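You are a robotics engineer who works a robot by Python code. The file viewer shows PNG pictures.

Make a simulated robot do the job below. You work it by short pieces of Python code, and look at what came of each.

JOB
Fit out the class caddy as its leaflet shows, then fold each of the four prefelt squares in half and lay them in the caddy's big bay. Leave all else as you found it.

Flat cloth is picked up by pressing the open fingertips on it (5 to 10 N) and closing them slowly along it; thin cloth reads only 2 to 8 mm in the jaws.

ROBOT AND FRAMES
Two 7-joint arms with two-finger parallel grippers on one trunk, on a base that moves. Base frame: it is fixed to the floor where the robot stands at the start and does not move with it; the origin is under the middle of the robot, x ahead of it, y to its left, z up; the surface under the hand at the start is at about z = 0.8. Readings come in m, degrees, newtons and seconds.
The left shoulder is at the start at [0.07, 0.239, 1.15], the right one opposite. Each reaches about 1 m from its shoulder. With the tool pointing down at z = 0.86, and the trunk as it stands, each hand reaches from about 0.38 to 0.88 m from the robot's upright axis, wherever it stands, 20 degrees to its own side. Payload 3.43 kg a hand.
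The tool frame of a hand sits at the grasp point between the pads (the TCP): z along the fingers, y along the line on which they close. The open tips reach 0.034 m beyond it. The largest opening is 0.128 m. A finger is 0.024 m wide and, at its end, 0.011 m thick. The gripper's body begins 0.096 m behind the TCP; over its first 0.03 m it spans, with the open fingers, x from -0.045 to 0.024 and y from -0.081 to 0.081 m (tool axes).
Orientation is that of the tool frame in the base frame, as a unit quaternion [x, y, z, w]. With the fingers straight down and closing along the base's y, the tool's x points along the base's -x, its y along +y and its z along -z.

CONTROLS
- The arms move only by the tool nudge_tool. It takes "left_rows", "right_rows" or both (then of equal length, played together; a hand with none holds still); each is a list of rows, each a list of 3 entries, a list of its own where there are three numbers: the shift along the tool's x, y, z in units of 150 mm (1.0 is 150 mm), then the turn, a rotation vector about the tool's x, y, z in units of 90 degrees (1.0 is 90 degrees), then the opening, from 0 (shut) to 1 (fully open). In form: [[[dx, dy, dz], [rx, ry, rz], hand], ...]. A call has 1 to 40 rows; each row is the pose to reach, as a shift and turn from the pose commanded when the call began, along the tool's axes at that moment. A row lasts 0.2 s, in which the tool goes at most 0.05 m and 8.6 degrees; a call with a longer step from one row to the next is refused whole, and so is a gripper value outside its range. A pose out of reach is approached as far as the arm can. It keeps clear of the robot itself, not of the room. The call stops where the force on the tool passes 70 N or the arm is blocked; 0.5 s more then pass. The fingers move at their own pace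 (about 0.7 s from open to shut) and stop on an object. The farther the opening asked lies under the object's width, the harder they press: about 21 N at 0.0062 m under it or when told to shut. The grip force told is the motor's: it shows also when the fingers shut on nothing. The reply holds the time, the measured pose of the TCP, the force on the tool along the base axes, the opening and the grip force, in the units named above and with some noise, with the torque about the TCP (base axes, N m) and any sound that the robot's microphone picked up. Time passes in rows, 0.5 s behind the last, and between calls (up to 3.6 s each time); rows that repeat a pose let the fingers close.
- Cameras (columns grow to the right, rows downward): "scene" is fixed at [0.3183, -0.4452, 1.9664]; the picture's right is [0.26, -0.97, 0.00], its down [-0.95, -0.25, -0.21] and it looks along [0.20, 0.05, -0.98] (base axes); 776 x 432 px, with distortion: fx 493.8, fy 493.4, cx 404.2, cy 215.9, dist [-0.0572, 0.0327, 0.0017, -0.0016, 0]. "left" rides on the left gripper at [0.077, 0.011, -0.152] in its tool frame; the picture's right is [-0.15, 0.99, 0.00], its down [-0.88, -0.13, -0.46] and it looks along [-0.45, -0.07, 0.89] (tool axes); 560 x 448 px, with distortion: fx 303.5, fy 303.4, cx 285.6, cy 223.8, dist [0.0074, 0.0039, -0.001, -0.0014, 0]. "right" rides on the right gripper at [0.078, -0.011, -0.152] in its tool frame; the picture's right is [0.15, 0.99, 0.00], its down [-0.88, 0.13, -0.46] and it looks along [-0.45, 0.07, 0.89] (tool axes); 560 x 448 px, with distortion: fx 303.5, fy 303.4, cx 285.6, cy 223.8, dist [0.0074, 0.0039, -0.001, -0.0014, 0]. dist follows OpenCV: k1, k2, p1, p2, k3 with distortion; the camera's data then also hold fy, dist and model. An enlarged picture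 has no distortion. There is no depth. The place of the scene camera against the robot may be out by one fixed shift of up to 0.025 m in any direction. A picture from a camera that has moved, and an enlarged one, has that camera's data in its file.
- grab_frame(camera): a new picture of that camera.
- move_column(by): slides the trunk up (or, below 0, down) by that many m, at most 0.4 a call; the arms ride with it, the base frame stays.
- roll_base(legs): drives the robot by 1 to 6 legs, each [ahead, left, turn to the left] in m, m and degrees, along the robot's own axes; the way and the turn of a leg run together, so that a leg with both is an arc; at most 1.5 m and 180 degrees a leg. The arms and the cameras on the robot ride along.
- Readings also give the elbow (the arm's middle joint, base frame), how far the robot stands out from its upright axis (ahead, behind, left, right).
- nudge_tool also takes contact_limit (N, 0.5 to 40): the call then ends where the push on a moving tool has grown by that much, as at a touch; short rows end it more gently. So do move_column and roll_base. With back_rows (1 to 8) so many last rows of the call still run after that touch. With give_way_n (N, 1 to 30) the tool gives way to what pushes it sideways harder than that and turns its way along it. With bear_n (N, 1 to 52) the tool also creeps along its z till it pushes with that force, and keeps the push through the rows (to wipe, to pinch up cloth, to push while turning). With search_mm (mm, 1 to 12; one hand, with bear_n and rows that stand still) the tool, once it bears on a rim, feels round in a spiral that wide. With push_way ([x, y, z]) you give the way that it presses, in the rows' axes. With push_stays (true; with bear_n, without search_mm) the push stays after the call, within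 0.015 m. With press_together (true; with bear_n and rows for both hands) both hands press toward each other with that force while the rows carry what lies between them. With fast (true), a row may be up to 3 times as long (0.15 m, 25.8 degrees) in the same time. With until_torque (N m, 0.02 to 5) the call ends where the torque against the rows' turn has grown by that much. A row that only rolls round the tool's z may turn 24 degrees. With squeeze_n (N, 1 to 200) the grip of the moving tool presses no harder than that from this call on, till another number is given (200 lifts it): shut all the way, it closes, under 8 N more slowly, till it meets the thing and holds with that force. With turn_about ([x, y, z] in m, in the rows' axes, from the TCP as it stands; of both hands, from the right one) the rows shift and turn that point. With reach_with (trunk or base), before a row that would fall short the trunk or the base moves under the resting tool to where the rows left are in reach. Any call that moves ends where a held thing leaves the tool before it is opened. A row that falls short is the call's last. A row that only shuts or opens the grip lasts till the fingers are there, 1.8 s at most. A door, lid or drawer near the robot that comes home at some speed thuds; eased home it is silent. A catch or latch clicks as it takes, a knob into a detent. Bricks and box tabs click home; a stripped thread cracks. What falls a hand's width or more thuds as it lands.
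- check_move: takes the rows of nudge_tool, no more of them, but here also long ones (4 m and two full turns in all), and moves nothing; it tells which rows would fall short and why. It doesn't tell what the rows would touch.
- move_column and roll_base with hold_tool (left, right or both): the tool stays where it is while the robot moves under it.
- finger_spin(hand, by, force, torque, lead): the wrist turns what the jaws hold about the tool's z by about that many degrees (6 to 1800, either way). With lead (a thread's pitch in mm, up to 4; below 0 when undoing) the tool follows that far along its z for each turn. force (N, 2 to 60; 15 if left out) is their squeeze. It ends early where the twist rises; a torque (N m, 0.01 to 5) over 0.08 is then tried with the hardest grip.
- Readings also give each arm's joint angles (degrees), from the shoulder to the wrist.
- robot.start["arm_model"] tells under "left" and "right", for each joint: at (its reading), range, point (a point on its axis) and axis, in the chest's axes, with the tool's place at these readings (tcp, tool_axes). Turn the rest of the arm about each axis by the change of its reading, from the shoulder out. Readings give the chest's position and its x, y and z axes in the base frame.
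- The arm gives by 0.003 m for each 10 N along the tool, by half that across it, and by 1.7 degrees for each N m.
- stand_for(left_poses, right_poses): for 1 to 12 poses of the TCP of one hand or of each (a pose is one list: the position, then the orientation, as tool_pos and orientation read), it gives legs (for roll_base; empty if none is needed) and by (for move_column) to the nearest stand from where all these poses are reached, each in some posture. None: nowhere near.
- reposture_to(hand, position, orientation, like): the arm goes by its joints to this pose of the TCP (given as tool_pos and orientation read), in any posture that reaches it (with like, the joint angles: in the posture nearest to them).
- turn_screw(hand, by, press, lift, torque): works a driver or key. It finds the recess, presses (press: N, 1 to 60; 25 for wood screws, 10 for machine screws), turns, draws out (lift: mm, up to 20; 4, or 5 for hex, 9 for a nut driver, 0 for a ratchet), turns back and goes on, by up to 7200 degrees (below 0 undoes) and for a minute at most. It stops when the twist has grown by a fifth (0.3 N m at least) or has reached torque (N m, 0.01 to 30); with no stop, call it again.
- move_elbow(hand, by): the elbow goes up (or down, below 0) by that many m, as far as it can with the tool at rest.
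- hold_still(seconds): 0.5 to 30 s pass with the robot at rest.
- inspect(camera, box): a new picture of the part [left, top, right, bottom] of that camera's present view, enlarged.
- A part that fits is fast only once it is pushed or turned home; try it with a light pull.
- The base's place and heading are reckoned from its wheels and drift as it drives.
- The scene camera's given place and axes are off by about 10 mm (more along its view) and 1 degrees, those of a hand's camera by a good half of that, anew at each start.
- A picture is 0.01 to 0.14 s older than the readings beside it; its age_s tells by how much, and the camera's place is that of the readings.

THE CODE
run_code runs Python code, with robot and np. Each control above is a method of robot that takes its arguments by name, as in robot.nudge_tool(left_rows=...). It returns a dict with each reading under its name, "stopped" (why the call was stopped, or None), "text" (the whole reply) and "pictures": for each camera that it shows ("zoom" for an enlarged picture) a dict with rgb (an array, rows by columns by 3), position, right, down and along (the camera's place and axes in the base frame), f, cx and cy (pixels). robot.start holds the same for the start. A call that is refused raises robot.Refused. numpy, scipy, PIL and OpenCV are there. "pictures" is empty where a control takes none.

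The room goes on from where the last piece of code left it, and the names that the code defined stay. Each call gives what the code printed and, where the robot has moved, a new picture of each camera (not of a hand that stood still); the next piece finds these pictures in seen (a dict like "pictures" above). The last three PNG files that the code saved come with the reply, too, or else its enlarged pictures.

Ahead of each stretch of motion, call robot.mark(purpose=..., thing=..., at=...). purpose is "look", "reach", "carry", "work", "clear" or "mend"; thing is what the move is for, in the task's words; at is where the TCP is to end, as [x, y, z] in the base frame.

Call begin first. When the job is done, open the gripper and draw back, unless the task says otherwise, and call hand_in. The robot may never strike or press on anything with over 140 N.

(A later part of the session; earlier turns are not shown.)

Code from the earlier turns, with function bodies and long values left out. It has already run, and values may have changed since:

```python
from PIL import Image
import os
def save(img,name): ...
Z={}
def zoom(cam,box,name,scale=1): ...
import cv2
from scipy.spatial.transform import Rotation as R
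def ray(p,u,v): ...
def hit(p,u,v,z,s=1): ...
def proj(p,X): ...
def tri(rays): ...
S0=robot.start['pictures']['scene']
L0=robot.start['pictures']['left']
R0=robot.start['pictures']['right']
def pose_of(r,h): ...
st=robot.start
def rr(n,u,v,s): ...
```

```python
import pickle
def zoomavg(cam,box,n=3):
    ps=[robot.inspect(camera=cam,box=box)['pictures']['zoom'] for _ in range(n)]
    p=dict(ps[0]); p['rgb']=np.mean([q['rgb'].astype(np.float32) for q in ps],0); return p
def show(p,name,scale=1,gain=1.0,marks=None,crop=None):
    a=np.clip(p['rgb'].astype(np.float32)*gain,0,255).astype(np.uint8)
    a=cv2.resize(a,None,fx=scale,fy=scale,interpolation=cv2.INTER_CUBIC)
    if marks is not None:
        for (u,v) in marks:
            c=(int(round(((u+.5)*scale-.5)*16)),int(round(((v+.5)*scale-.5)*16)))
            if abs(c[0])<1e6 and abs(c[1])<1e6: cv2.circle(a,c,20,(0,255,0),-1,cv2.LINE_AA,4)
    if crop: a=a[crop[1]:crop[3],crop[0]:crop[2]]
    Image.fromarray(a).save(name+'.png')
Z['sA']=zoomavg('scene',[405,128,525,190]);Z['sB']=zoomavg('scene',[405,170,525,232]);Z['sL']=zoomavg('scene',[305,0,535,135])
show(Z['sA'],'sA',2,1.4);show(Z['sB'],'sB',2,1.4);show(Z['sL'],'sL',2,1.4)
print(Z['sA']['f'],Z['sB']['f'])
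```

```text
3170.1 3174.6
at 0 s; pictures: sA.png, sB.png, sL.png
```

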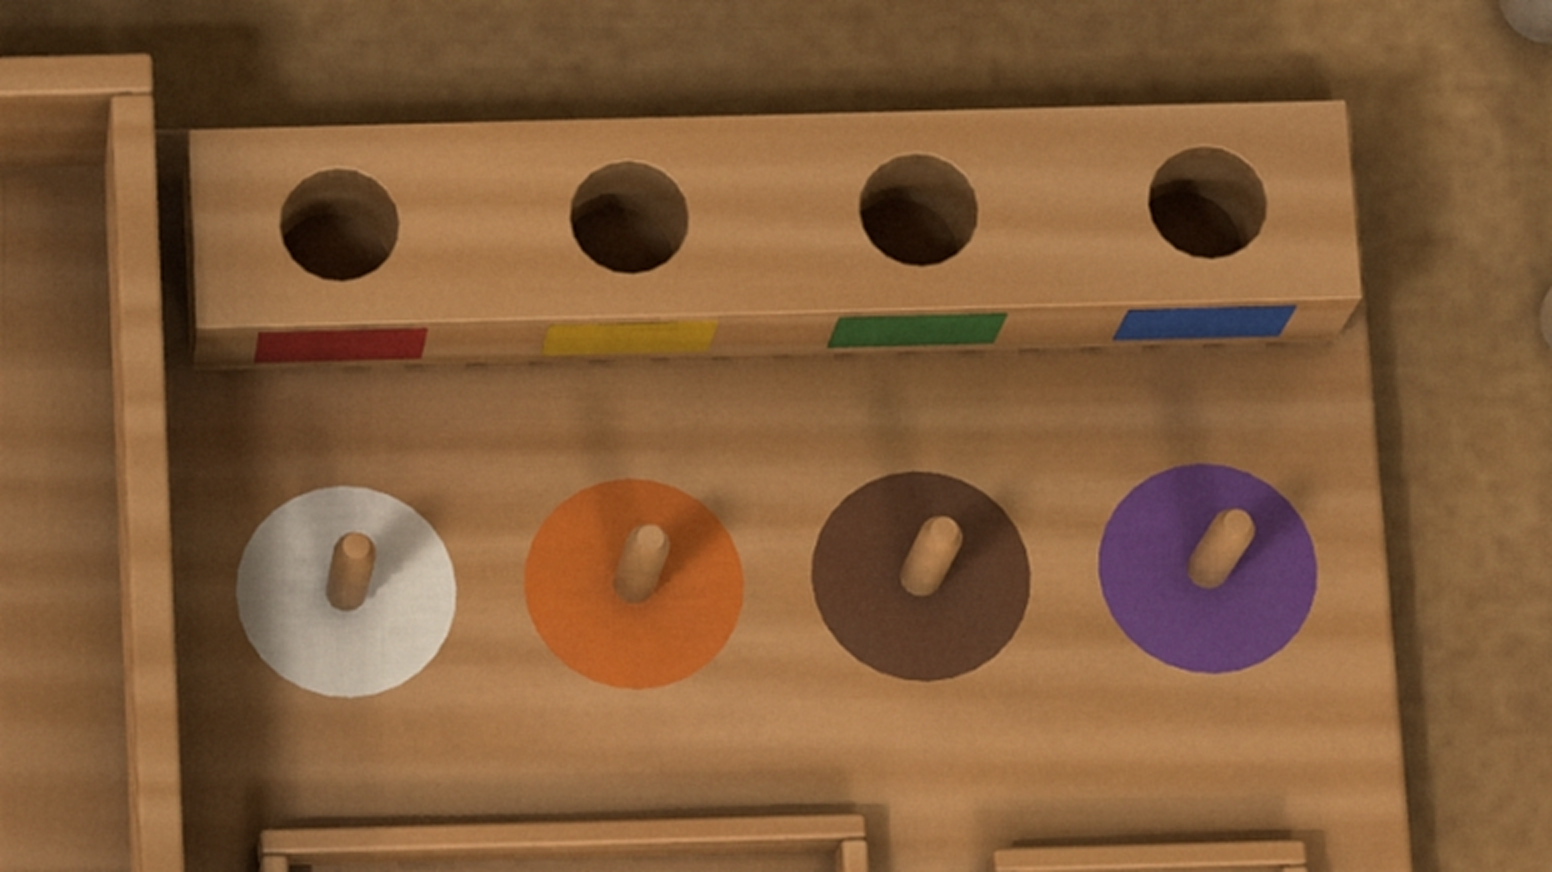

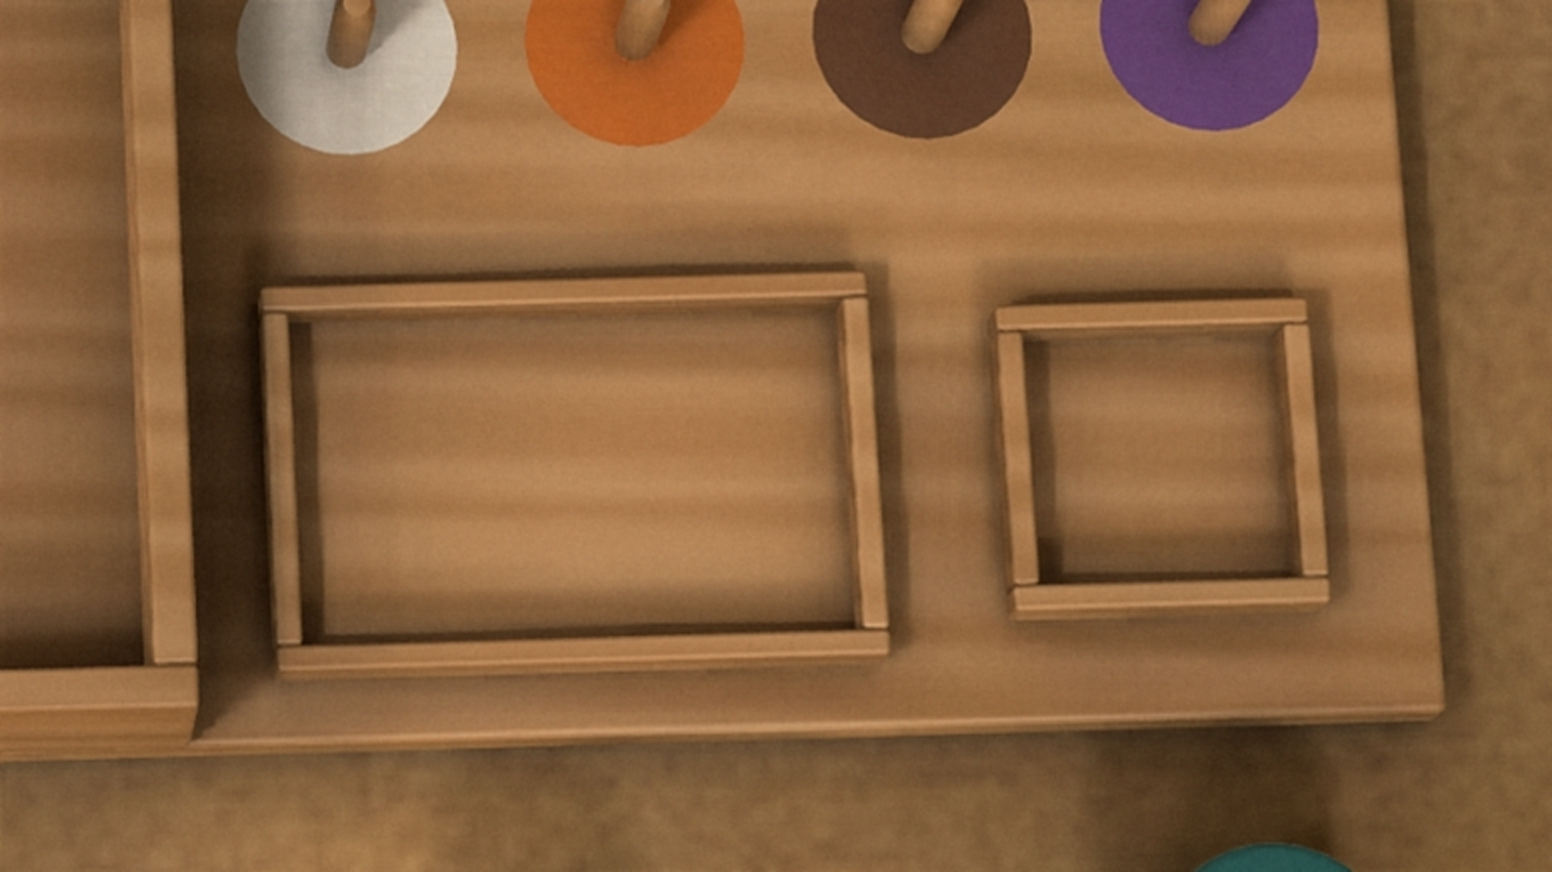

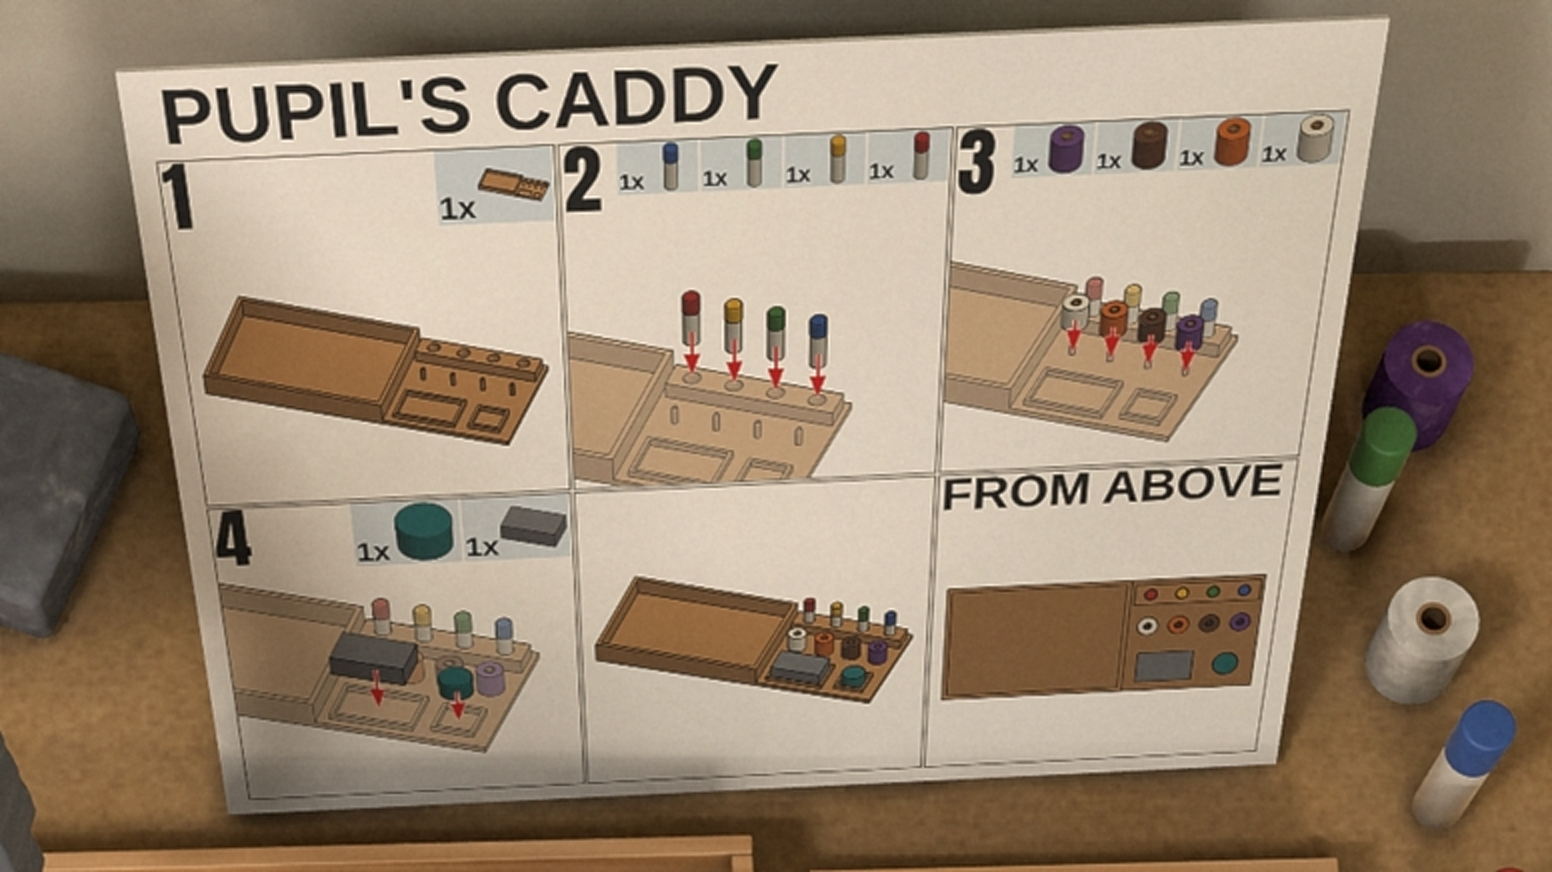

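```python
from scipy.optimize import least_squares
a=hit(S0,569,297,.8);b=hit(S0,30,311,.8);d=(a-b)[:2];d/=np.linalg.norm(d)
TH=np.arctan2(d[0],-d[1]);print('table heading',np.degrees(TH))
U=np.array([np.sin(TH),-np.cos(TH),0]);V=np.array([np.cos(TH),np.sin(TH),0]);ZZ=np.array([0,0,1.])
def uv(X): X=np.asarray(X); return np.stack([X@U,X@V,X[...,2]],-1)
def xy(u,v,z): return u*U+v*V+z*ZZ
# leaflet
bl=hit(Z['sL'],229,814,.803,2);br=hit(Z['sL'],1277,763,.803,2);print(uv(bl),uv(br),np.linalg.norm(br-bl))
e=(br-bl)/np.linalg.norm(br-bl)
for B,(u,v) in [(bl,(117,71)),(br,(1389,19))]:
    o,dd=rr('sL',u,v,2); t=((B-o)@e)/(dd@e); X=o+t*dd; print(uv(X),np.linalg.norm(X-B))
f=lambda z:np.linalg.norm(hit(Z['sL'],117,71,z,2)-hit(Z['sL'],1389,19,z,2))
for z in (.98,1.0,1.02,1.04,1.06): print(z,f(z),uv(hit(Z['sL'],1389,19,z,2)))
def vert(n,s,bot,top,z0=.8):
    B=hit(Z[n],*bot,z0,s); o,dd=rr(n,*top,s); X,e=tri([(B,ZZ),(o,dd)]); return uv(B),X[2]-z0,e[0]
for nm,n,s,bot,top in [('red','z4',1.6,(905,166),(960,93)),('orange','z4',1.6,(950,356),(979,326)),('green','z5',1.6,(511,306),(560,198)),('blue','z5',1.6,(613,622),(672,532)),('white','z5',1.6,(584,458),(609,410)),('purple','z5',1.6,(579,173),(604,118)),('yellow','z6',1.6,(962,334),(1047,282)),('brown','z6',1.6,(173,483),(187,463)),('teal','z6',1.6,(590,422),(609,405))]:
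    print(nm,*vert(n,s,bot,top))
print('peg',vert('sA',2,(1208,568),(1236,522),.808),'rack',vert('sA',2,(1339,339),(1361,297),.808),'bay',vert('sB',2,(190,752),(197,702),.8),'frame',vert('sB',2,(1322,612),(1328,601),.808))
for u,v in [(339,224),(629,217),(919,209),(1207,202)]: print('hole',uv(hit(Z['sA'],u,v,.835,2)))
print(np.linalg.norm(hit(Z['sA'],280,224,.835,2)-hit(Z['sA'],399,224,.835,2)))
for u,v in [(346,591),(634,584),(921,576),(1208,568)]: print('disc',uv(hit(Z['sA'],u,v,.808,2)))
print('peg d',np.linalg.norm(hit(Z['sA'],328,591,.81,2)-hit(Z['sA'],366,591,.81,2)))
print('stick d',np.linalg.norm(hit(Z['z6'],1012,282,.885,1.6)-hit(Z['z6'],1082,282,.885,1.6)),'spool d',np.linalg.norm(hit(Z['z6'],123,463,.85,1.6)-hit(Z['z6'],251,463,.85,1.6)),np.linalg.norm(hit(Z['z6'],169,463,.85,1.6)-hit(Z['z6'],205,463,.85,1.6)),'tin',np.linalg.norm(hit(Z['z6'],529,405,.83,1.6)-hit(Z['z6'],689,405,.83,1.6)))
for u,v in [(288,312),(840,297),(864,629),(302,644),(1022,331),(1282,324),(1302,577),(1039,584)]: print('frame',uv(hit(Z['sB'],u,v,.818,2)))
for u,v in [(548,143),(672,180),(590,372),(466,330)]: print('block',uv(hit(Z['z8'],u,v,.83,1.6)))
for u,v in [(234,117),(946,98),(963,579),(223,600)]: print('bay in',uv(hit(Z['z9'],u,v,.85,1.6)))
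```

```text
table heading 16.437977668601714
[0.3531 0.6628 0.803 ] [0.7716 0.6733 0.803 ] 0.41856771178311475
[0.349  0.8271 1.044 ] 0.2916844705052487
[0.7679 0.8194 1.0663] 0.30113376960951466
0.98 0.45468022185043144 [0.792  0.8808 0.98  ]
1.0 0.4454612392500578 [0.7864 0.8665 1.    ]
1.02 0.4362422566496841 [0.7808 0.8523 1.02  ]
1.04 0.42702327404931034 [0.7752 0.8381 1.04  ]
1.06 0.41780429144893666 [0.7697 0.8239 1.06  ]
red [0.8382 0.5883 0.8   ] 0.07708395992990569 0.0002797288212364861
orange [0.8491 0.5134 0.8   ] 0.039165204746883786 0.00017860111665131276
green [0.8075 0.7766 0.8   ] 0.07669624250908869 0.0001656656938507354
blue [0.8348 0.655  0.8   ] 0.07758865236766599 0.0004965968874410879
white [0.8293 0.7172 0.8   ] 0.03788282704407275 9.021337708168026e-05
purple [0.8359 0.8281 0.8   ] 0.03769658388070862 5.246989068777375e-05
yellow [0.8657 0.3754 0.8   ] 0.08174476381753326 2.1534063229713734e-06
brown [0.6329 0.3377 0.8   ] 0.04124187692128023 5.5375213454931916e-05
teal [0.7551 0.3523 0.8   ] 0.029381228516222047 0.0002284144336527931
peg (array([0.7588, 0.5367, 0.808 ]), np.float64(0.02828514094851209), np.float64(5.5884104080784656e-05)) rack (array([0.787 , 0.5818, 0.808 ]), np.float64(0.022608236304310303), np.float64(0.00031771506409587313)) bay (array([0.5604, 0.4027, 0.8   ]), np.float64(0.04737887108875416), np.float64(9.971281737432897e-05)) frame (array([0.7721, 0.4221, 0.808 ]), np.float64(0.007662133388437242), np.float64(0.00030977986389687384))
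hole [0.594  0.6003 0.835 ]
hole [0.6487 0.6002 0.835 ]
hole [0.7034 0.6003 0.835 ]
hole [0.7578 0.6002 0.835 ]
0.02242130739187337
disc [0.5944 0.5365 0.808 ]
disc [0.6493 0.5364 0.808 ]
disc [0.704  0.5365 0.808 ]
disc [0.7588 0.5367 0.808 ]
peg d 0.007226180665665281
stick d 0.019035967613900254 spool d 0.03559853418774049 0.01001208774030192 tin 0.04543174125633118
frame [0.5808 0.4825 0.818 ]
frame [0.6841 0.4826 0.818 ]
frame [0.6851 0.4191 0.818 ]
frame [0.5811 0.419  0.818 ]
frame [0.7177 0.4751 0.818 ]
frame [0.7663 0.4752 0.818 ]
frame [0.7667 0.4267 0.818 ]
frame [0.7179 0.4267 0.818 ]
block [0.2618 0.851  0.83  ]
block [0.3171 0.8314 0.83  ]
block [0.2822 0.7405 0.83  ]
block [0.2276 0.7618 0.83  ]
bay in [0.2433 0.6213 0.85  ]
bay in [0.5508 0.6217 0.85  ]
bay in [0.5513 0.4093 0.85  ]
bay in [0.2437 0.4086 0.85  ]
at 0 s; pictures: none, as the robot has not moved
```

```python
P,Q=pose_of(st,'left')
def hit_tool(n,u,v,s,ax,val,P,Q):
    o,d=rr(n,u,v,s); o=Q.inv().apply(o-P); d=Q.inv().apply(d); return o+d*(val-o[ax])/d[ax]
for u,v in [(834,488),(880,483),(940,535),(975,560),(1020,558),(1075,598),(1120,635)]: print(hit_tool('l1',u-8,v-7,2,0,.012,P,Q))
print('wall',uv(hit(S0,600,142,0)),uv(hit(S0,750,140,0)), 'table back',uv(hit(Z['z5'],745,17,.8,1.6)),uv(hit(Z['z8'],500,98,.8,1.6)))
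Z['sH']=zoomavg('scene',[195,35,325,150])
box=lambda x0,x1,y0,y1,z0,z1:np.array([[x,y,z] for x in (x0,x1) for y in (y0,y1) for z in (z0,z1)])
pts=np.vstack([box(-.045,.024,-.081,.081,-.096,-.126),box(-.012,.012,-.064,.064,.034,.034),[[.077,.011,-.152]]])
m=proj(Z['sH'],P+Q.apply(pts))
show(Z['sH'],'sH',2,1.5,marks=m)
print((m+.5)*2-.5)
Z['lf']=zoomavg('left',[0,0,560,448]); show(Z['lf'],'lf',2,1.2)
Z['sR']=zoomavg('scene',[520,100,776,400]); show(Z['sR'],'sR',1.5,1.2)
```

```text
[0.012  0.064  0.0338]
[0.012  0.0726 0.0329]
[0.012  0.073  0.0032]
[ 0.012   0.0739 -0.0087]
[ 0.012   0.0802 -0.0102]
[ 0.012   0.0807 -0.0259]
[ 0.012   0.0805 -0.0378]
wall [1.3701 0.8968 0.    ] [2.0315 0.894  0.    ] table back [0.9014 0.8889 0.8   ] [0.2327 0.8919 0.8   ]
[[1131.3256  430.5215]
 [1108.5243  376.6955]
 [ 547.1201  286.259 ]
 [ 506.2716  228.4179]
 [1052.7406  668.7932]
 [1027.0785  621.7815]
 [ 460.7592  520.2885]
 [ 416.5596  469.0036]
 [1128.5636  717.3788]
 [1128.5636  717.3788]
 [ 717.7387  614.1344]
 [ 717.7387  614.1344]
 [1104.5305  791.4951]
 [1104.5305  791.4951]
 [ 692.0277  687.3261]
 [ 692.0277  687.3261]
 [ 575.2755  685.4241]]
at 0 s; pictures: sH.png, lf.png, sR.png
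```

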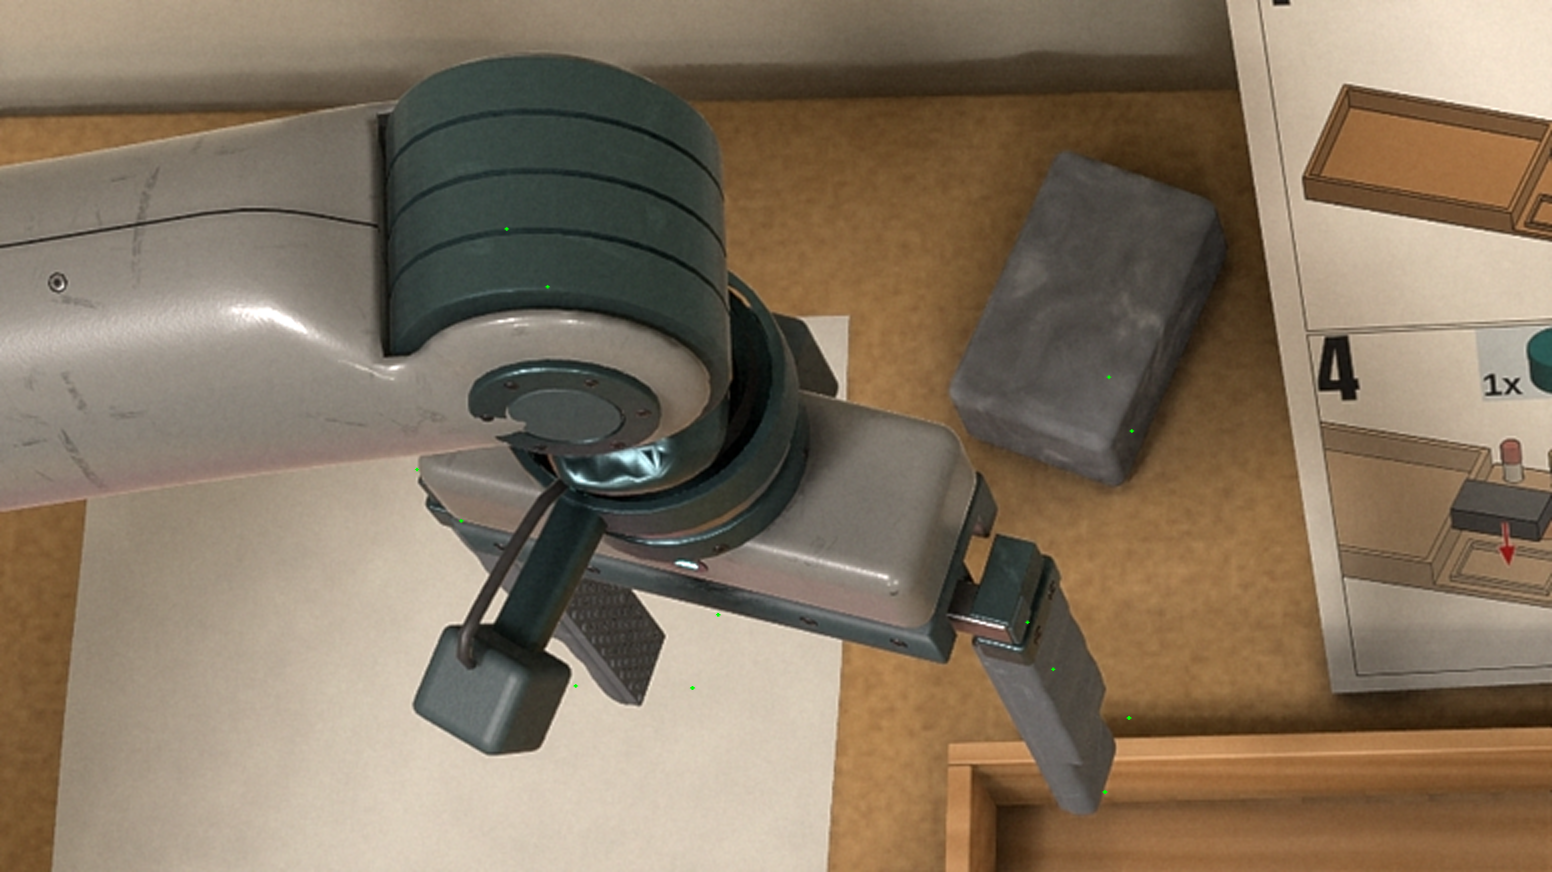

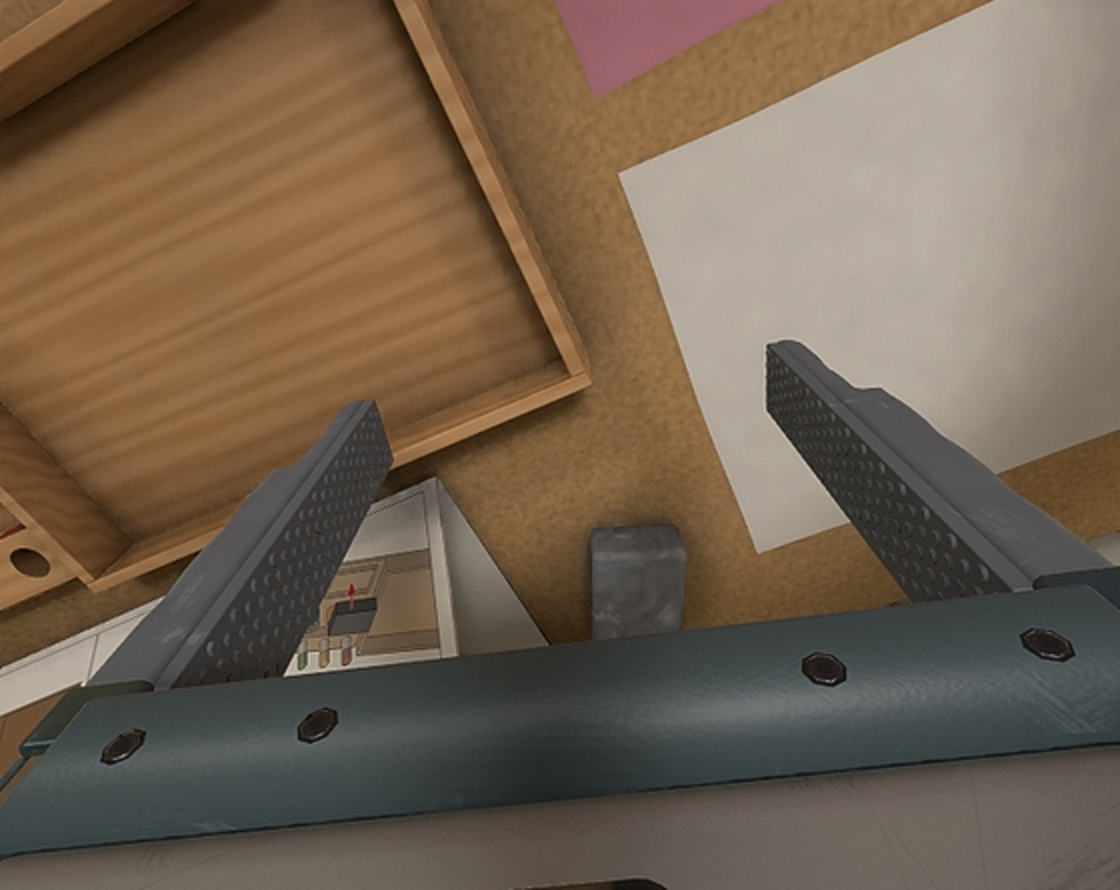

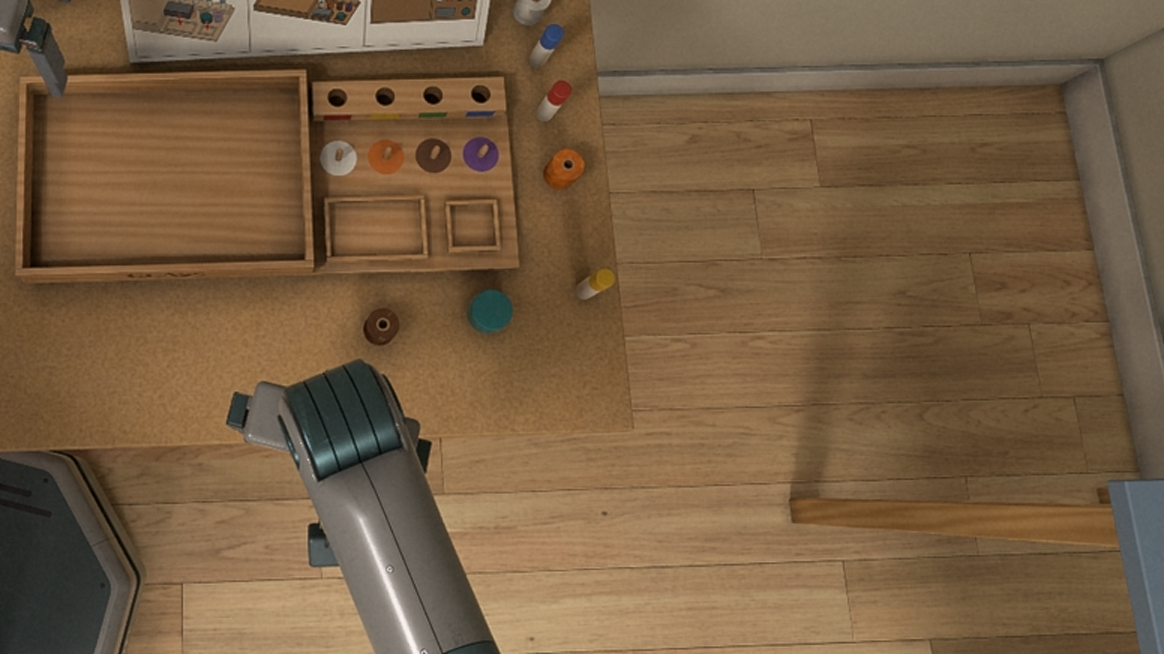

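```python
from scipy.spatial.transform import Slerp
RZ=lambda deg:R.from_euler('z',deg,degrees=True)
def ori(h,t=0,roll=0): return RZ(np.degrees(TH)+h)*R.from_quat([0,1,0,0])*R.from_euler('y',t,degrees=True)*R.from_euler('x',roll,degrees=True)
CMD={h:list(pose_of(st,h))+[1.0] for h in('left','right')}
LAST=dict(st)
def row(c,p,q,g):
    return [list(map(float,c[1].inv().apply(p-c[0])/.15)),list(map(float,(c[1].inv()*q).as_rotvec(degrees=True)/90)),float(np.clip(g,0,1))]
AM=st['arm_model']
def fk(h,q,chest=None):
    m=AM[h];Rm=np.eye(3);t=np.zeros(3);pts=[]
    for i in range(7):
        p=np.array(m['point'][i]);pts.append(Rm@p+t)
        r=R.from_rotvec(np.array(m['axis'][i])*np.radians(q[i]-m['at'][i])).as_matrix()
        t=Rm@(p-r@p)+t;Rm=Rm@r
    return Rm@np.array(m['tcp'])+t,Rm@np.array(m['tool_axes']).T,pts
def tcp_for(axis_pt,q,d): return np.asarray(axis_pt)-q.apply([0,0,d])
def emu(p,q,stand):
    x,y,hd=LAST['robot x, y, heading'];r=RZ(hd-stand[2])
    return r.apply(p-np.array([stand[0],stand[1],0]))+np.array([x,y,0]),r*q
stand=(*xy(.50,0,0)[:2],np.degrees(TH))
seq=[(.838,.588,.97,-110),(.838,.588,.865,-110),(.594,.6,.92,-110),(.594,.6,.872,-110),(.866,.375,.95,-110),(.866,.375,.865,-110),(.649,.6,.92,-110),(.8075,.7766,.96,-135),(.8075,.7766,.865,-135),(.836,.828,.826,-135),(.759,.536,.9,-110),(.633,.338,.9,-110),(.633,.338,.826,-110),(.755,.352,.82,-110),(.742,.451,.83,-110)]
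rows=[row(CMD['right'],*emu(tcp_for(xy(u,v,z),ori(h,25),.016),ori(h,25),stand),.4) for u,v,z,h in seq]
r=robot.check_move(right_rows=rows);print(r['text'],r.keys())
seq=[(.25,.7,.98,-20,-35),(.268,.785,.825,-20,-35),(.25,.72,.95,-20,-35),(.633,.44,.95,70,-35),(.633,.44,.83,90,-35)]
rows=[row(CMD['left'],*emu(xy(u,v,z),ori(h,t),stand),.4) for u,v,z,h,t in seq]
r=robot.check_move(left_rows=rows);print(r['text'])
rows[-2:]=[row(CMD['left'],*emu(xy(u,v,z),ori(h,t),stand),.4) for u,v,z,h,t in [(.633,.45,.95,-70,-35),(.633,.45,.83,-90,-35)]]
r=robot.check_move(left_rows=rows);print(r['text'])
```

```text
right hand would fall short: row 12, 13, 14, 15 (row 12: joint 4 at its end (1 is at the shoulder); short by 0.095 m and 0.0 degrees; another posture of the arm reaches the last pose; with reach_with the robot looks for a place from which the rows are in reach) dict_keys(['stopped', 'text', 'right hand would fall short', 'pictures'])
left hand would fall short: row 4, 5 (row 4: the arm would meet the robot's body; short by 0.007 m and 1.0 degrees; another posture of the arm reaches the last pose; with reach_with the robot looks for a place from which the rows are in reach)
every row is in reach
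at 0 s; pictures: scene
```

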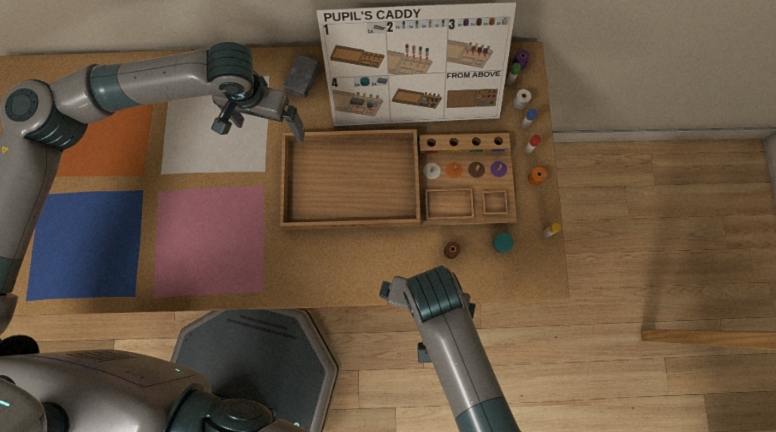

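```python
seq=[(.838,.588,.97,-70,0),(.838,.588,.865,-70,0),(.594,.6,.92,-70,0),(.594,.6,.872,-70,0),(.866,.375,.95,-70,0),(.866,.375,.865,-70,0),(.649,.6,.92,-70,0),(.8075,.7766,.96,-130,27),(.8075,.7766,.865,-130,27),(.703,.6,.92,-110,27),(.835,.655,.865,-70,0),(.836,.828,.826,-135,27),(.759,.536,.9,-100,27),(.594,.536,.84,-90,27),(.633,.338,.9,-80,0),(.633,.338,.826,-80,0),(.755,.352,.82,-80,0),(.742,.451,.83,-80,0)]
rows=[row(CMD['right'],*emu(tcp_for(xy(u,v,z),ori(h,t),.016),ori(h,t),stand),.4) for u,v,z,h,t in seq]
for a,b in [(0,11),(11,18)]:
    r=robot.check_move(right_rows=rows[a:b]);print(r['text'])
print(robot.stand_for(right_poses=[list(tcp_for(xy(u,v,z),ori(h,t),.016))+list(ori(h,t).as_quat()) for u,v,z,h,t in seq[7:]])['text'])
```

```text
right hand would fall short: row 3, 4, 7 (row 3: the arm would meet the other arm; short by 0.069 m and 0.0 degrees; another posture of the arm reaches the last pose; with reach_with the robot looks for a place from which the rows are in reach)
right hand would fall short: row 4, 5, 6 (row 4: joint 4 at its end (1 is at the shoulder); short by 0.033 m and 4.0 degrees; another posture of the arm reaches the last pose; with reach_with the robot looks for a place from which the rows are in reach)
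legs: [[0.3, -0.375, 0.0], [0.0, 0.0, 15.0]]
by: 0.3
at 0 s; pictures: scene
```

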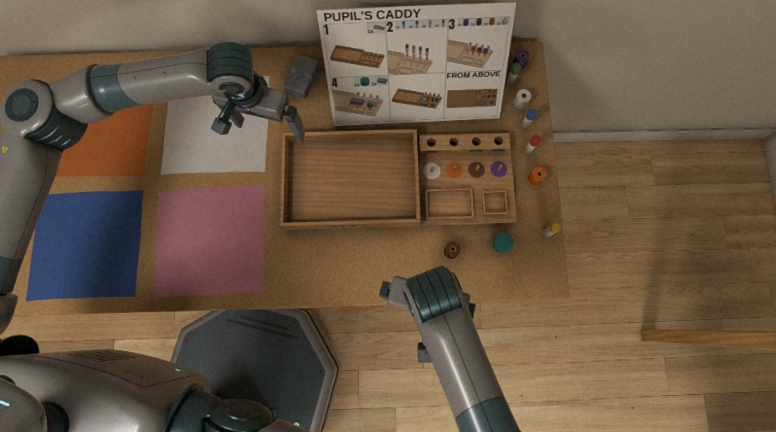

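```python
q=np.array(AM['right']['at'],float)
for j4 in (2,15,30,60,90,120,130,135,140,144):
    q[3]=j4;p,Rm,pts=fk('right',q);print(j4,np.linalg.norm(pts[5]-pts[1]),np.linalg.norm(p-pts[5]))
def span(u,v,z,h,t,su,sv,sz,side=1):
    q=ori(h,t);w=uv(tcp_for(xy(u,v,z),q,.016)-q.apply([0,0,.236]));return np.linalg.norm(w-np.array([su+side*.239,sv+.07,sz]))
for s in [(.5,0,1.15),(.5,0,1.25),(.5,-.02,1.22),(.52,0,1.28),(.55,0,1.28)]:
    print(s,np.round([span(*a,*s) for a in seq],3))
    print('   left',span(.268,.785,.825,-20,-35,*s,-1),span(.633,.45,.83,-90,-35,*s,-1))
```

```text
2 0.766134605878071 0.23600618635959522
15 0.7671645680498663 0.23600618635959522
30 0.7562775366967357 0.23600618635959522
60 0.6966936308795503 0.23600618635959528
90 0.5906553896840944 0.23600618635959525
120 0.4461046133312841 0.23600618635959522
130 0.39132517280549256 0.23600618635959522
135 0.36301305991551847 0.23600618635959522
140 0.3342072508092951 0.23600618635959525
144 0.3108807860137172 0.23600618635959525
(0.5, 0, 1.15) [0.532 0.528 0.55  0.55  0.334 0.332 0.538 0.653 0.655 0.496 0.594 0.707 0.466 0.475 0.288 0.297 0.293 0.387]
   left 0.5927098446415835 0.45720505180770526
(0.5, 0, 1.25) [0.528 0.544 0.555 0.564 0.334 0.356 0.543 0.655 0.671 0.507 0.608 0.728 0.482 0.502 0.304 0.336 0.334 0.416]
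   left 0.620499554313204 0.49168200736484274
(0.5, -0.02, 1.22) [0.547 0.557 0.571 0.577 0.349 0.364 0.559 0.672 0.684 0.521 0.621 0.739 0.494 0.511 0.314 0.338 0.337 0.424]
   left 0.6295810523848389 0.49541576001977455
(0.52, 0, 1.28) [0.527 0.549 0.565 0.577 0.333 0.362 0.552 0.655 0.675 0.512 0.612 0.732 0.486 0.516 0.323 0.358 0.35  0.43 ]
   left 0.6333494761334558 0.496756749259726
(0.55, 0, 1.28) [0.524 0.545 0.575 0.586 0.324 0.354 0.559 0.649 0.67  0.51  0.609 0.726 0.48  0.52  0.335 0.37  0.352 0.432]
   left 0.6370068447877577 0.4849945810550032
at 0 s; pictures: none, as the robot has not moved
```

```python
for i in range(3):
    r=robot.grab_frame(camera='right');p=r['pictures']['right'];print(r['text'][:200].replace('\n',' | '),list(r.keys())[:6],p['position'],p['along'])
for i in range(3):
    r=robot.grab_frame(camera='left');p=r['pictures']['left'];print(p['position'],p['along'])
print(L0['position'],R0['position'])
Z['rfa']=zoomavg('right',[135,145,225,217]);Z['rfb']=zoomavg('right',[340,170,430,242]);Z['lfa']=zoomavg('left',[145,180,235,252]);Z['lfb']=zoomavg('left',[345,150,435,222])
def montage(names,out,scale=1,gain=1.3,cols=2,marks=None):
    ims=[]
    for i,n in enumerate(names):
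        show(Z[n],'_t',scale,gain,marks=None if marks is None else marks[i]);ims.append(np.array(Image.open('_t.png')))
    os.remove('_t.png')
    H=max(a.shape[0] for a in ims);W=max(a.shape[1] for a in ims)
    M=np.zeros((H*((len(ims)+cols-1)//cols),W*cols,3),np.uint8)
    for i,a in enumerate(ims): M[(i//cols)*H:(i//cols)*H+a.shape[0],(i%cols)*W:(i%cols)*W+a.shape[1]]=a
    Image.fromarray(M).save(out+'.png');print('tile',W,H)
montage(['rfa','rfb','lfa','lfb'],'m',1,1.6)
```

```text
taken ['stopped', 'text', 'taken', 'pictures'] [ 0.2863 -0.4925  1.1751] [ 0.4504  0.0691 -0.8902]
taken ['stopped', 'text', 'taken', 'pictures'] [ 0.2863 -0.4925  1.1751] [ 0.4504  0.0691 -0.8902]
taken ['stopped', 'text', 'taken', 'pictures'] [ 0.2863 -0.4925  1.1751] [ 0.4504  0.0691 -0.8902]
[ 0.5701 -0.0567  1.134 ] [ 0.4499 -0.065  -0.8907]
[ 0.5701 -0.0567  1.134 ] [ 0.4499 -0.065  -0.8907]
[ 0.5701 -0.0567  1.134 ] [ 0.4499 -0.065  -0.8907]
[ 0.5701 -0.0567  1.134 ] [ 0.2863 -0.4925  1.1751]
tile 560 445
at 0 s; pictures: m.png
```

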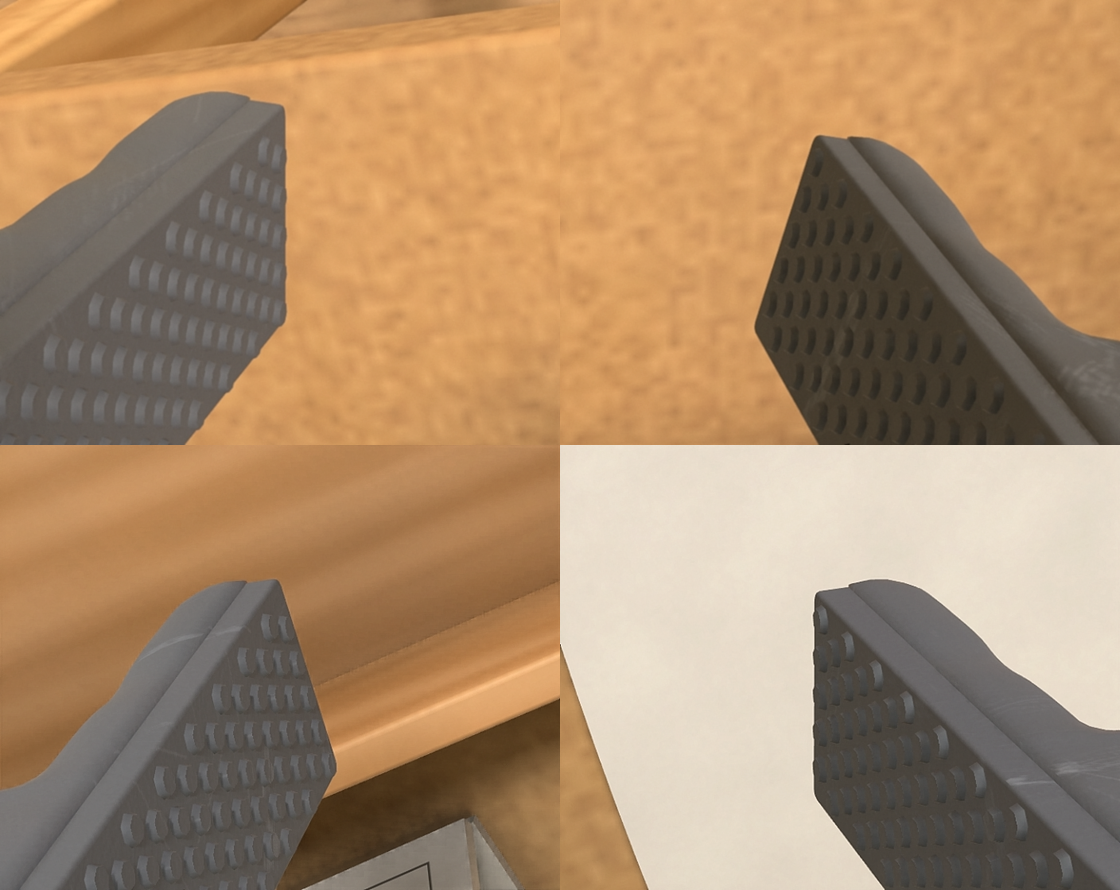

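```python
FING={'right':[('rfa',(286,105),(.012,-.064,.034)),('rfa',(286,322),(-.012,-.064,.034)),('rfb',(256,134),(.012,.064,.034)),('rfb',(194,328),(-.012,.064,.034))],
'left':[('lfa',(279,134),(.012,-.064,.034)),('lfa',(337,327),(-.012,-.064,.034)),('lfb',(255,146),(.012,.064,.034)),('lfb',(254,350),(-.012,.064,.034))]}
LOG=[]
def upd(r):
    LAST.update({k:v for k,v in r.items() if k!='pictures'});LOG.append({k:v for k,v in r.items() if k!='pictures'});return r
def leg_to(u,v,hd):
    x,y,h=LAST['robot x, y, heading'];d=xy(u,v,0)-np.array([x,y,0]);th=hd-h
    dl=RZ(-h-th/2).apply(d)/np.sinc(np.radians(th)/2/np.pi);return [float(dl[0]),float(dl[1]),float(th)]
def mark(p,t,at): robot.mark(purpose=p,thing=t,at=[float(a) for a in at])
mark('reach','red glue stick',xy(.838,.588,.88))
r=upd(robot.move_column(by=0.10));print(r['text'])
lg=leg_to(.52,-.02,np.degrees(TH));print(lg)
r=upd(robot.roll_base(legs=[lg],hold_tool='left'));print(r['text'])
```

```text
time: 2.0
left_tool_pos: [0.6484, -0.0685, 1.0818]
left_orientation: [-0.001, 1.0, 0.001, -0.001]
left_force: [0.4, 0.0, -0.4]
left_wrist_torque: [0.01, 0.07, -0.02]
left_gripper_width: 0.128
left_grip_force: 0.1
left_joint angles: [93.8, 4.0, -84.6, 73.6, 91.9, -96.4, 69.9]
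left_elbow: [0.498, 0.237, 1.281]
right_tool_pos: [0.3638, -0.4817, 1.123]
right_orientation: [0.0, 1.0, 0.002, -0.001]
right_force: [-0.1, -0.6, -0.3]
right_wrist_torque: [0.12, -0.01, -0.01]
right_gripper_width: 0.128
right_grip_force: 0.0
right_joint angles: [15.9, 107.1, -8.1, 129.9, -72.0, 85.7, -144.4]
right_elbow: [0.068, -0.65, 1.376]
trunk travel left (down, up): [-0.73, 0.21]
robot x, y, heading: [-0.0039, -0.0009, 0.1]
stands out: [0.7, 0.3, 0.31, 0.74]
chest position: [0.0044, -0.0028, 1.2497]
chest axes: [[1.0, 0.0, -0.0035], [0.0, 1.0, 0.0022], [0.0035, -0.0022, 1.0]]
[0.0582775335261413, -0.5189923747734153, 16.337977668601713]
time: 13.1
left_tool_pos: [0.648, -0.0707, 1.0829]
left_orientation: [-0.001, 1.0, 0.001, 0.001]
left_force: [0.0, -0.3, 0.2]
left_wrist_torque: [0.08, -0.02, -0.01]
left_gripper_width: 0.128
left_grip_force: 0.0
left_joint angles: [92.0, 45.7, -82.0, 99.2, 92.7, -98.9, 37.6]
left_elbow: [0.36, 0.105, 1.266]
right_tool_pos: [0.6144, -0.8663, 1.1238]
right_orientation: [-0.142, 0.99, 0.001, -0.001]
right_force: [0.3, 0.3, 0.4]
right_wrist_torque: [-0.05, 0.07, 0.01]
right_gripper_width: 0.128
right_grip_force: 0.1
right_joint angles: [16.0, 107.1, -8.3, 129.7, -72.1, 85.7, -144.5]
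right_elbow: [0.378, -1.112, 1.376]
trunk travel left (down, up): [-0.731, 0.209]
robot x, y, heading: [0.1338, -0.5057, 16.3]
stands out: [0.67, 0.3, 0.6, 0.74]
chest position: [0.1345, -0.5064, 1.2501]
chest axes: [[0.9599, 0.2803, -0.0031], [-0.2803, 0.9599, 0.0005], [0.0031, 0.0003, 1.0]]
at 13 s; pictures: scene, right, left
```

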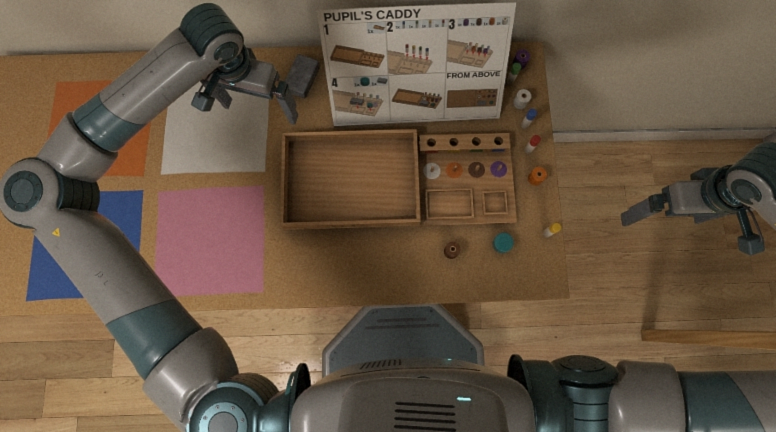

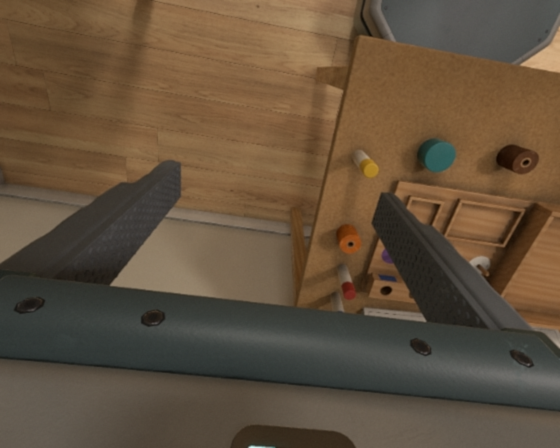

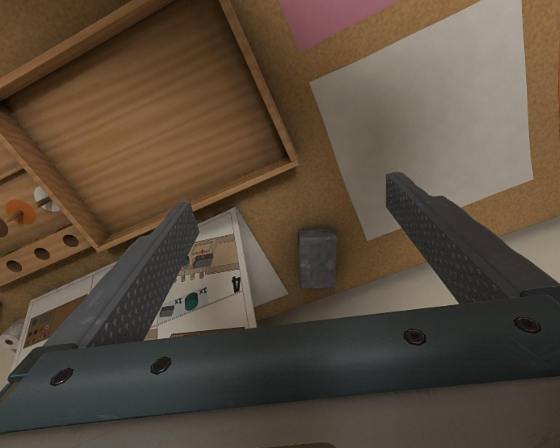

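```python
from scipy import ndimage as ndi
DELTA={'scene':np.zeros(6),'left':np.zeros(6),'right':np.zeros(6)}
EPOCH=1
def cor(p,dl=None):
    dl=DELTA[p['cam']] if dl is None else dl
    M=np.array([p['right'],p['down'],p['along']],float).T
    Uu,_,Vt=np.linalg.svd(M);M=Uu@Vt
    q=dict(p);q['position']=np.array(p['position'])+M@dl[:3]
    M2=M@R.from_rotvec(dl[3:]).as_matrix();q['right'],q['down'],q['along']=M2.T
    return q
def frame(cam):
    p=dict(robot.grab_frame(camera=cam)['pictures'][cam]);p['cam']=cam;return p
def zoom_at(cam,X,rad,n=2,F=None):
    F=F or frame(cam);c=cor(F);H,W=F['rgb'].shape[:2]
    if (X-c['position'])@c['along']<.03: return None
    u,v=proj(c,X)[0]
    xx=(X-c['position']);
    if abs(xx@c['right']/(xx@c['along']))>1.0 or not(2<u<W-2 and 2<v<H-2): return None
    hw=max(F['f']*rad/((X-c['position'])@c['along'])*1.2,H/12)
    b=[max(0,u-hw),max(0,v-hw),min(W,u+hw),min(H,v+hw)]
    p=zoomavg(cam,[int(round(x)) for x in b],n);p['cam']=cam;return p
def rect(c,X,half,res,ax=None):
    n=int(2*half/res)|1;g=(np.arange(n)-n//2)*res
    a,b=np.meshgrid(g,-g);P=X+a[...,None]*U+b[...,None]*V
    m=proj(c,P.reshape(-1,3)).reshape(n,n,2).astype(np.float32)
    return cv2.remap(c['rgb'].astype(np.float32),m[...,0],m[...,1],cv2.INTER_LINEAR,borderMode=cv2.BORDER_REPLICATE)
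def circ(p,X,r,search=.006,fixr=False):
    c=cor(p);half=r+search+.003;res=half/110
    im=rect(c,X,half,res);n=im.shape[0];lg=np.log(im+12)
    px=max(1.2,np.linalg.norm(X-c['position'])/c['f']/res)
    gx=ndi.gaussian_filter(lg,(px,px,0),order=(0,1,0));gy=ndi.gaussian_filter(lg,(px,px,0),order=(1,0,0))
    th=np.linspace(0,2*np.pi,90,endpoint=False);cs,sn=np.cos(th),np.sin(th);rp=r/res;s=int(search/res)
    cap=np.percentile(np.sqrt((gx**2+gy**2).sum(-1)),93)
    sc=np.zeros((2*s+1,2*s+1))
    for a,b in zip(cs,sn):
        G=np.minimum(np.linalg.norm(gx*a+gy*b,axis=-1),cap);i=int(round(n//2+rp*b));j=int(round(n//2+rp*a));sc+=G[i-s:i+s+1,j-s:j+s+1]
    i,j=np.unravel_index(sc.argmax(),sc.shape);par=np.array([n//2+j-s,n//2+i-s,rp],float)
    for w in (.0012,.0008):
        t=np.linspace(-w/res,w/res,41);xs=par[0]+(par[2]+t)[None]*cs[:,None];ys=par[1]+(par[2]+t)[None]*sn[:,None]
        G=np.linalg.norm([ndi.map_coordinates(gx[...,k],[ys,xs],order=1)*cs[:,None]+ndi.map_coordinates(gy[...,k],[ys,xs],order=1)*sn[:,None] for k in range(3)],axis=0)
        k=G.argmax(1);gm=G.max(1);ok=(k>0)&(k<40)&(gm>.15*np.percentile(gm,80));ex=xs[np.arange(90),k][ok];ey=ys[np.arange(90),k][ok]
        if ok.sum()<8: break
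        f=lambda a:np.r_[np.hypot(ex-a[0],ey-a[1])-a[2],(a[2]-rp)*(5 if fixr else .3)]
        par=least_squares(f,par,loss='cauchy',f_scale=.00015/res).x
    inl=(np.abs(np.hypot(ex-par[0],ey-par[1])-par[2])<.00025/res).sum()/90 if ok.sum()>=8 else 0
    C=X+(par[0]-n//2)*res*U-(par[1]-n//2)*res*V
    vis=np.clip(im*(150/max(np.percentile(im,85),1)),0,255).astype(np.uint8).copy()
    for a,b in zip(cs[::4],sn[::4]): cv2.circle(vis,(int(round(par[0]+par[2]*a)),int(round(par[1]+par[2]*b))),1,(0,255,255),-1)
    return C,par[2]*res,inl,proj(c,C)[0],cv2.resize(vis,(220,220))
def tiles(T,out='t',cols=6):
    if not T: return
    M=np.zeros((220*((len(T)+cols-1)//cols),220*min(cols,len(T)),3),np.uint8)
    for i,(nm,a) in enumerate(T):
        a=a.copy();cv2.putText(a,nm,(3,14),0,.5,(255,255,255),1);M[(i//cols)*220:(i//cols+1)*220,(i%cols)*220:(i%cols+1)*220]=a
    Image.fromarray(M).save(out+'.png')
PT={};RAD={}
for i,(u,v) in enumerate([(.594,.6003),(.6487,.6003),(.7034,.6003),(.7578,.6003)]): PT[f'hole{i}']=xy(u,v+.002,.831);RAD[f'hole{i}']=.0112
for i,u in enumerate([.5944,.6493,.704,.7588]): PT[f'disc{i}']=xy(u,.5365,.808);RAD[f'disc{i}']=.021
for n,(u,v) in dict(red=(.8382,.5883),green=(.8075,.7766),blue=(.8348,.655),yellow=(.8657,.3754)).items(): PT[n]=xy(u,v,.878);RAD[n]=.0095
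for n,(u,v) in dict(orange=(.8491,.5134),white=(.8293,.7172),purple=(.8359,.8281),brown=(.6329,.3377)).items(): PT[n]=xy(u,v,.839);RAD[n]=.005
PT['tin']=xy(.7551,.3523,.83);RAD['tin']=.0227
OBS=[]
def measure(cam,names,search=.005,off=0,quiet=False):
    F=frame(cam);T=[];out={}
    for n in names:
        X=PT[n]+off;p=zoom_at(cam,X,RAD[n]+search+.004,2,F)
        if p is None: continue
        C,r,inl,px,vis=circ(p,X,RAD[n],search)
        q={k:v for k,v in p.items() if k!='rgb'};out[n]=dict(name=n,p=q,px=px,epoch=EPOCH,inl=inl,C=C,r=r)
        T.append((n,vis))
        if not quiet: print(cam,n,'d(mm)',np.round(uv(C-PT[n])[:2]*1000,1),'r',round(r*1000,2),'inl',round(inl,2))
    tiles(T,'t_'+cam);return out
oS=measure('scene',list(PT),.004)
oR=measure('right',['yellow','tin','brown','orange','red','hole3'],.02)
oL=measure('left',['hole0','hole1','hole2','disc0','disc1'],.02)
```

```text
scene hole0 d(mm) [ 0.3 -0.5] r 11.06 inl 1.0
scene hole1 d(mm) [ 0.4 -0.5] r 11.05 inl 1.0
scene hole2 d(mm) [ 0.5 -0.4] r 11.01 inl 1.0
scene hole3 d(mm) [ 0.8 -0.4] r 11.01 inl 1.0
scene disc0 d(mm) [-0.1  0.2] r 20.93 inl 1.0
scene disc1 d(mm) [-0.2  0.2] r 20.8 inl 1.0
scene disc2 d(mm) [-0.1  0.3] r 20.77 inl 1.0
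scene disc3 d(mm) [-0.2  0.3] r 20.76 inl 1.0
scene red d(mm) [ 0.2 -0.6] r 10.03 inl 0.77
scene green d(mm) [0.2 0. ] r 9.55 inl 0.4
scene blue d(mm) [ 1.2 -0.1] r 9.41 inl 0.42
scene yellow d(mm) [1.  0.4] r 9.97 inl 0.7
scene orange d(mm) [ 0.3 -0.5] r 4.89 inl 1.0
scene white d(mm) [-0.2 -0.6] r 4.91 inl 1.0
scene purple d(mm) [-0.2 -0.9] r 4.9 inl 1.0
scene brown d(mm) [0.4 0.3] r 4.91 inl 1.0
scene tin d(mm) [-0.3  0.2] r 22.36 inl 0.66
right yellow d(mm) [17.3 -3.4] r 10.18 inl 0.73
right tin d(mm) [15.8 -1.8] r 22.44 inl 0.71
right brown d(mm) [16.2  1. ] r 4.93 inl 1.0
right orange d(mm) [20.5 -3. ] r 4.93 inl 1.0
right red d(mm) [-19.1 -12. ] r 8.92 inl 0.21
right hole3 d(mm) [19.7  0.6] r 11.11 inl 0.99
left hole0 d(mm) [20.1  4.3] r 11.36 inl 1.0
left hole1 d(mm) [21.7  4. ] r 11.37 inl 0.98
left hole2 d(mm) [ 4.5 -8.7] r 11.41 inl 0.16
left disc0 d(mm) [18.5  4.2] r 21.12 inl 0.5
left disc1 d(mm) [19.5  3.8] r 21.28 inl 0.84
at 13 s; pictures: t_scene.png, t_right.png, t_left.png
```

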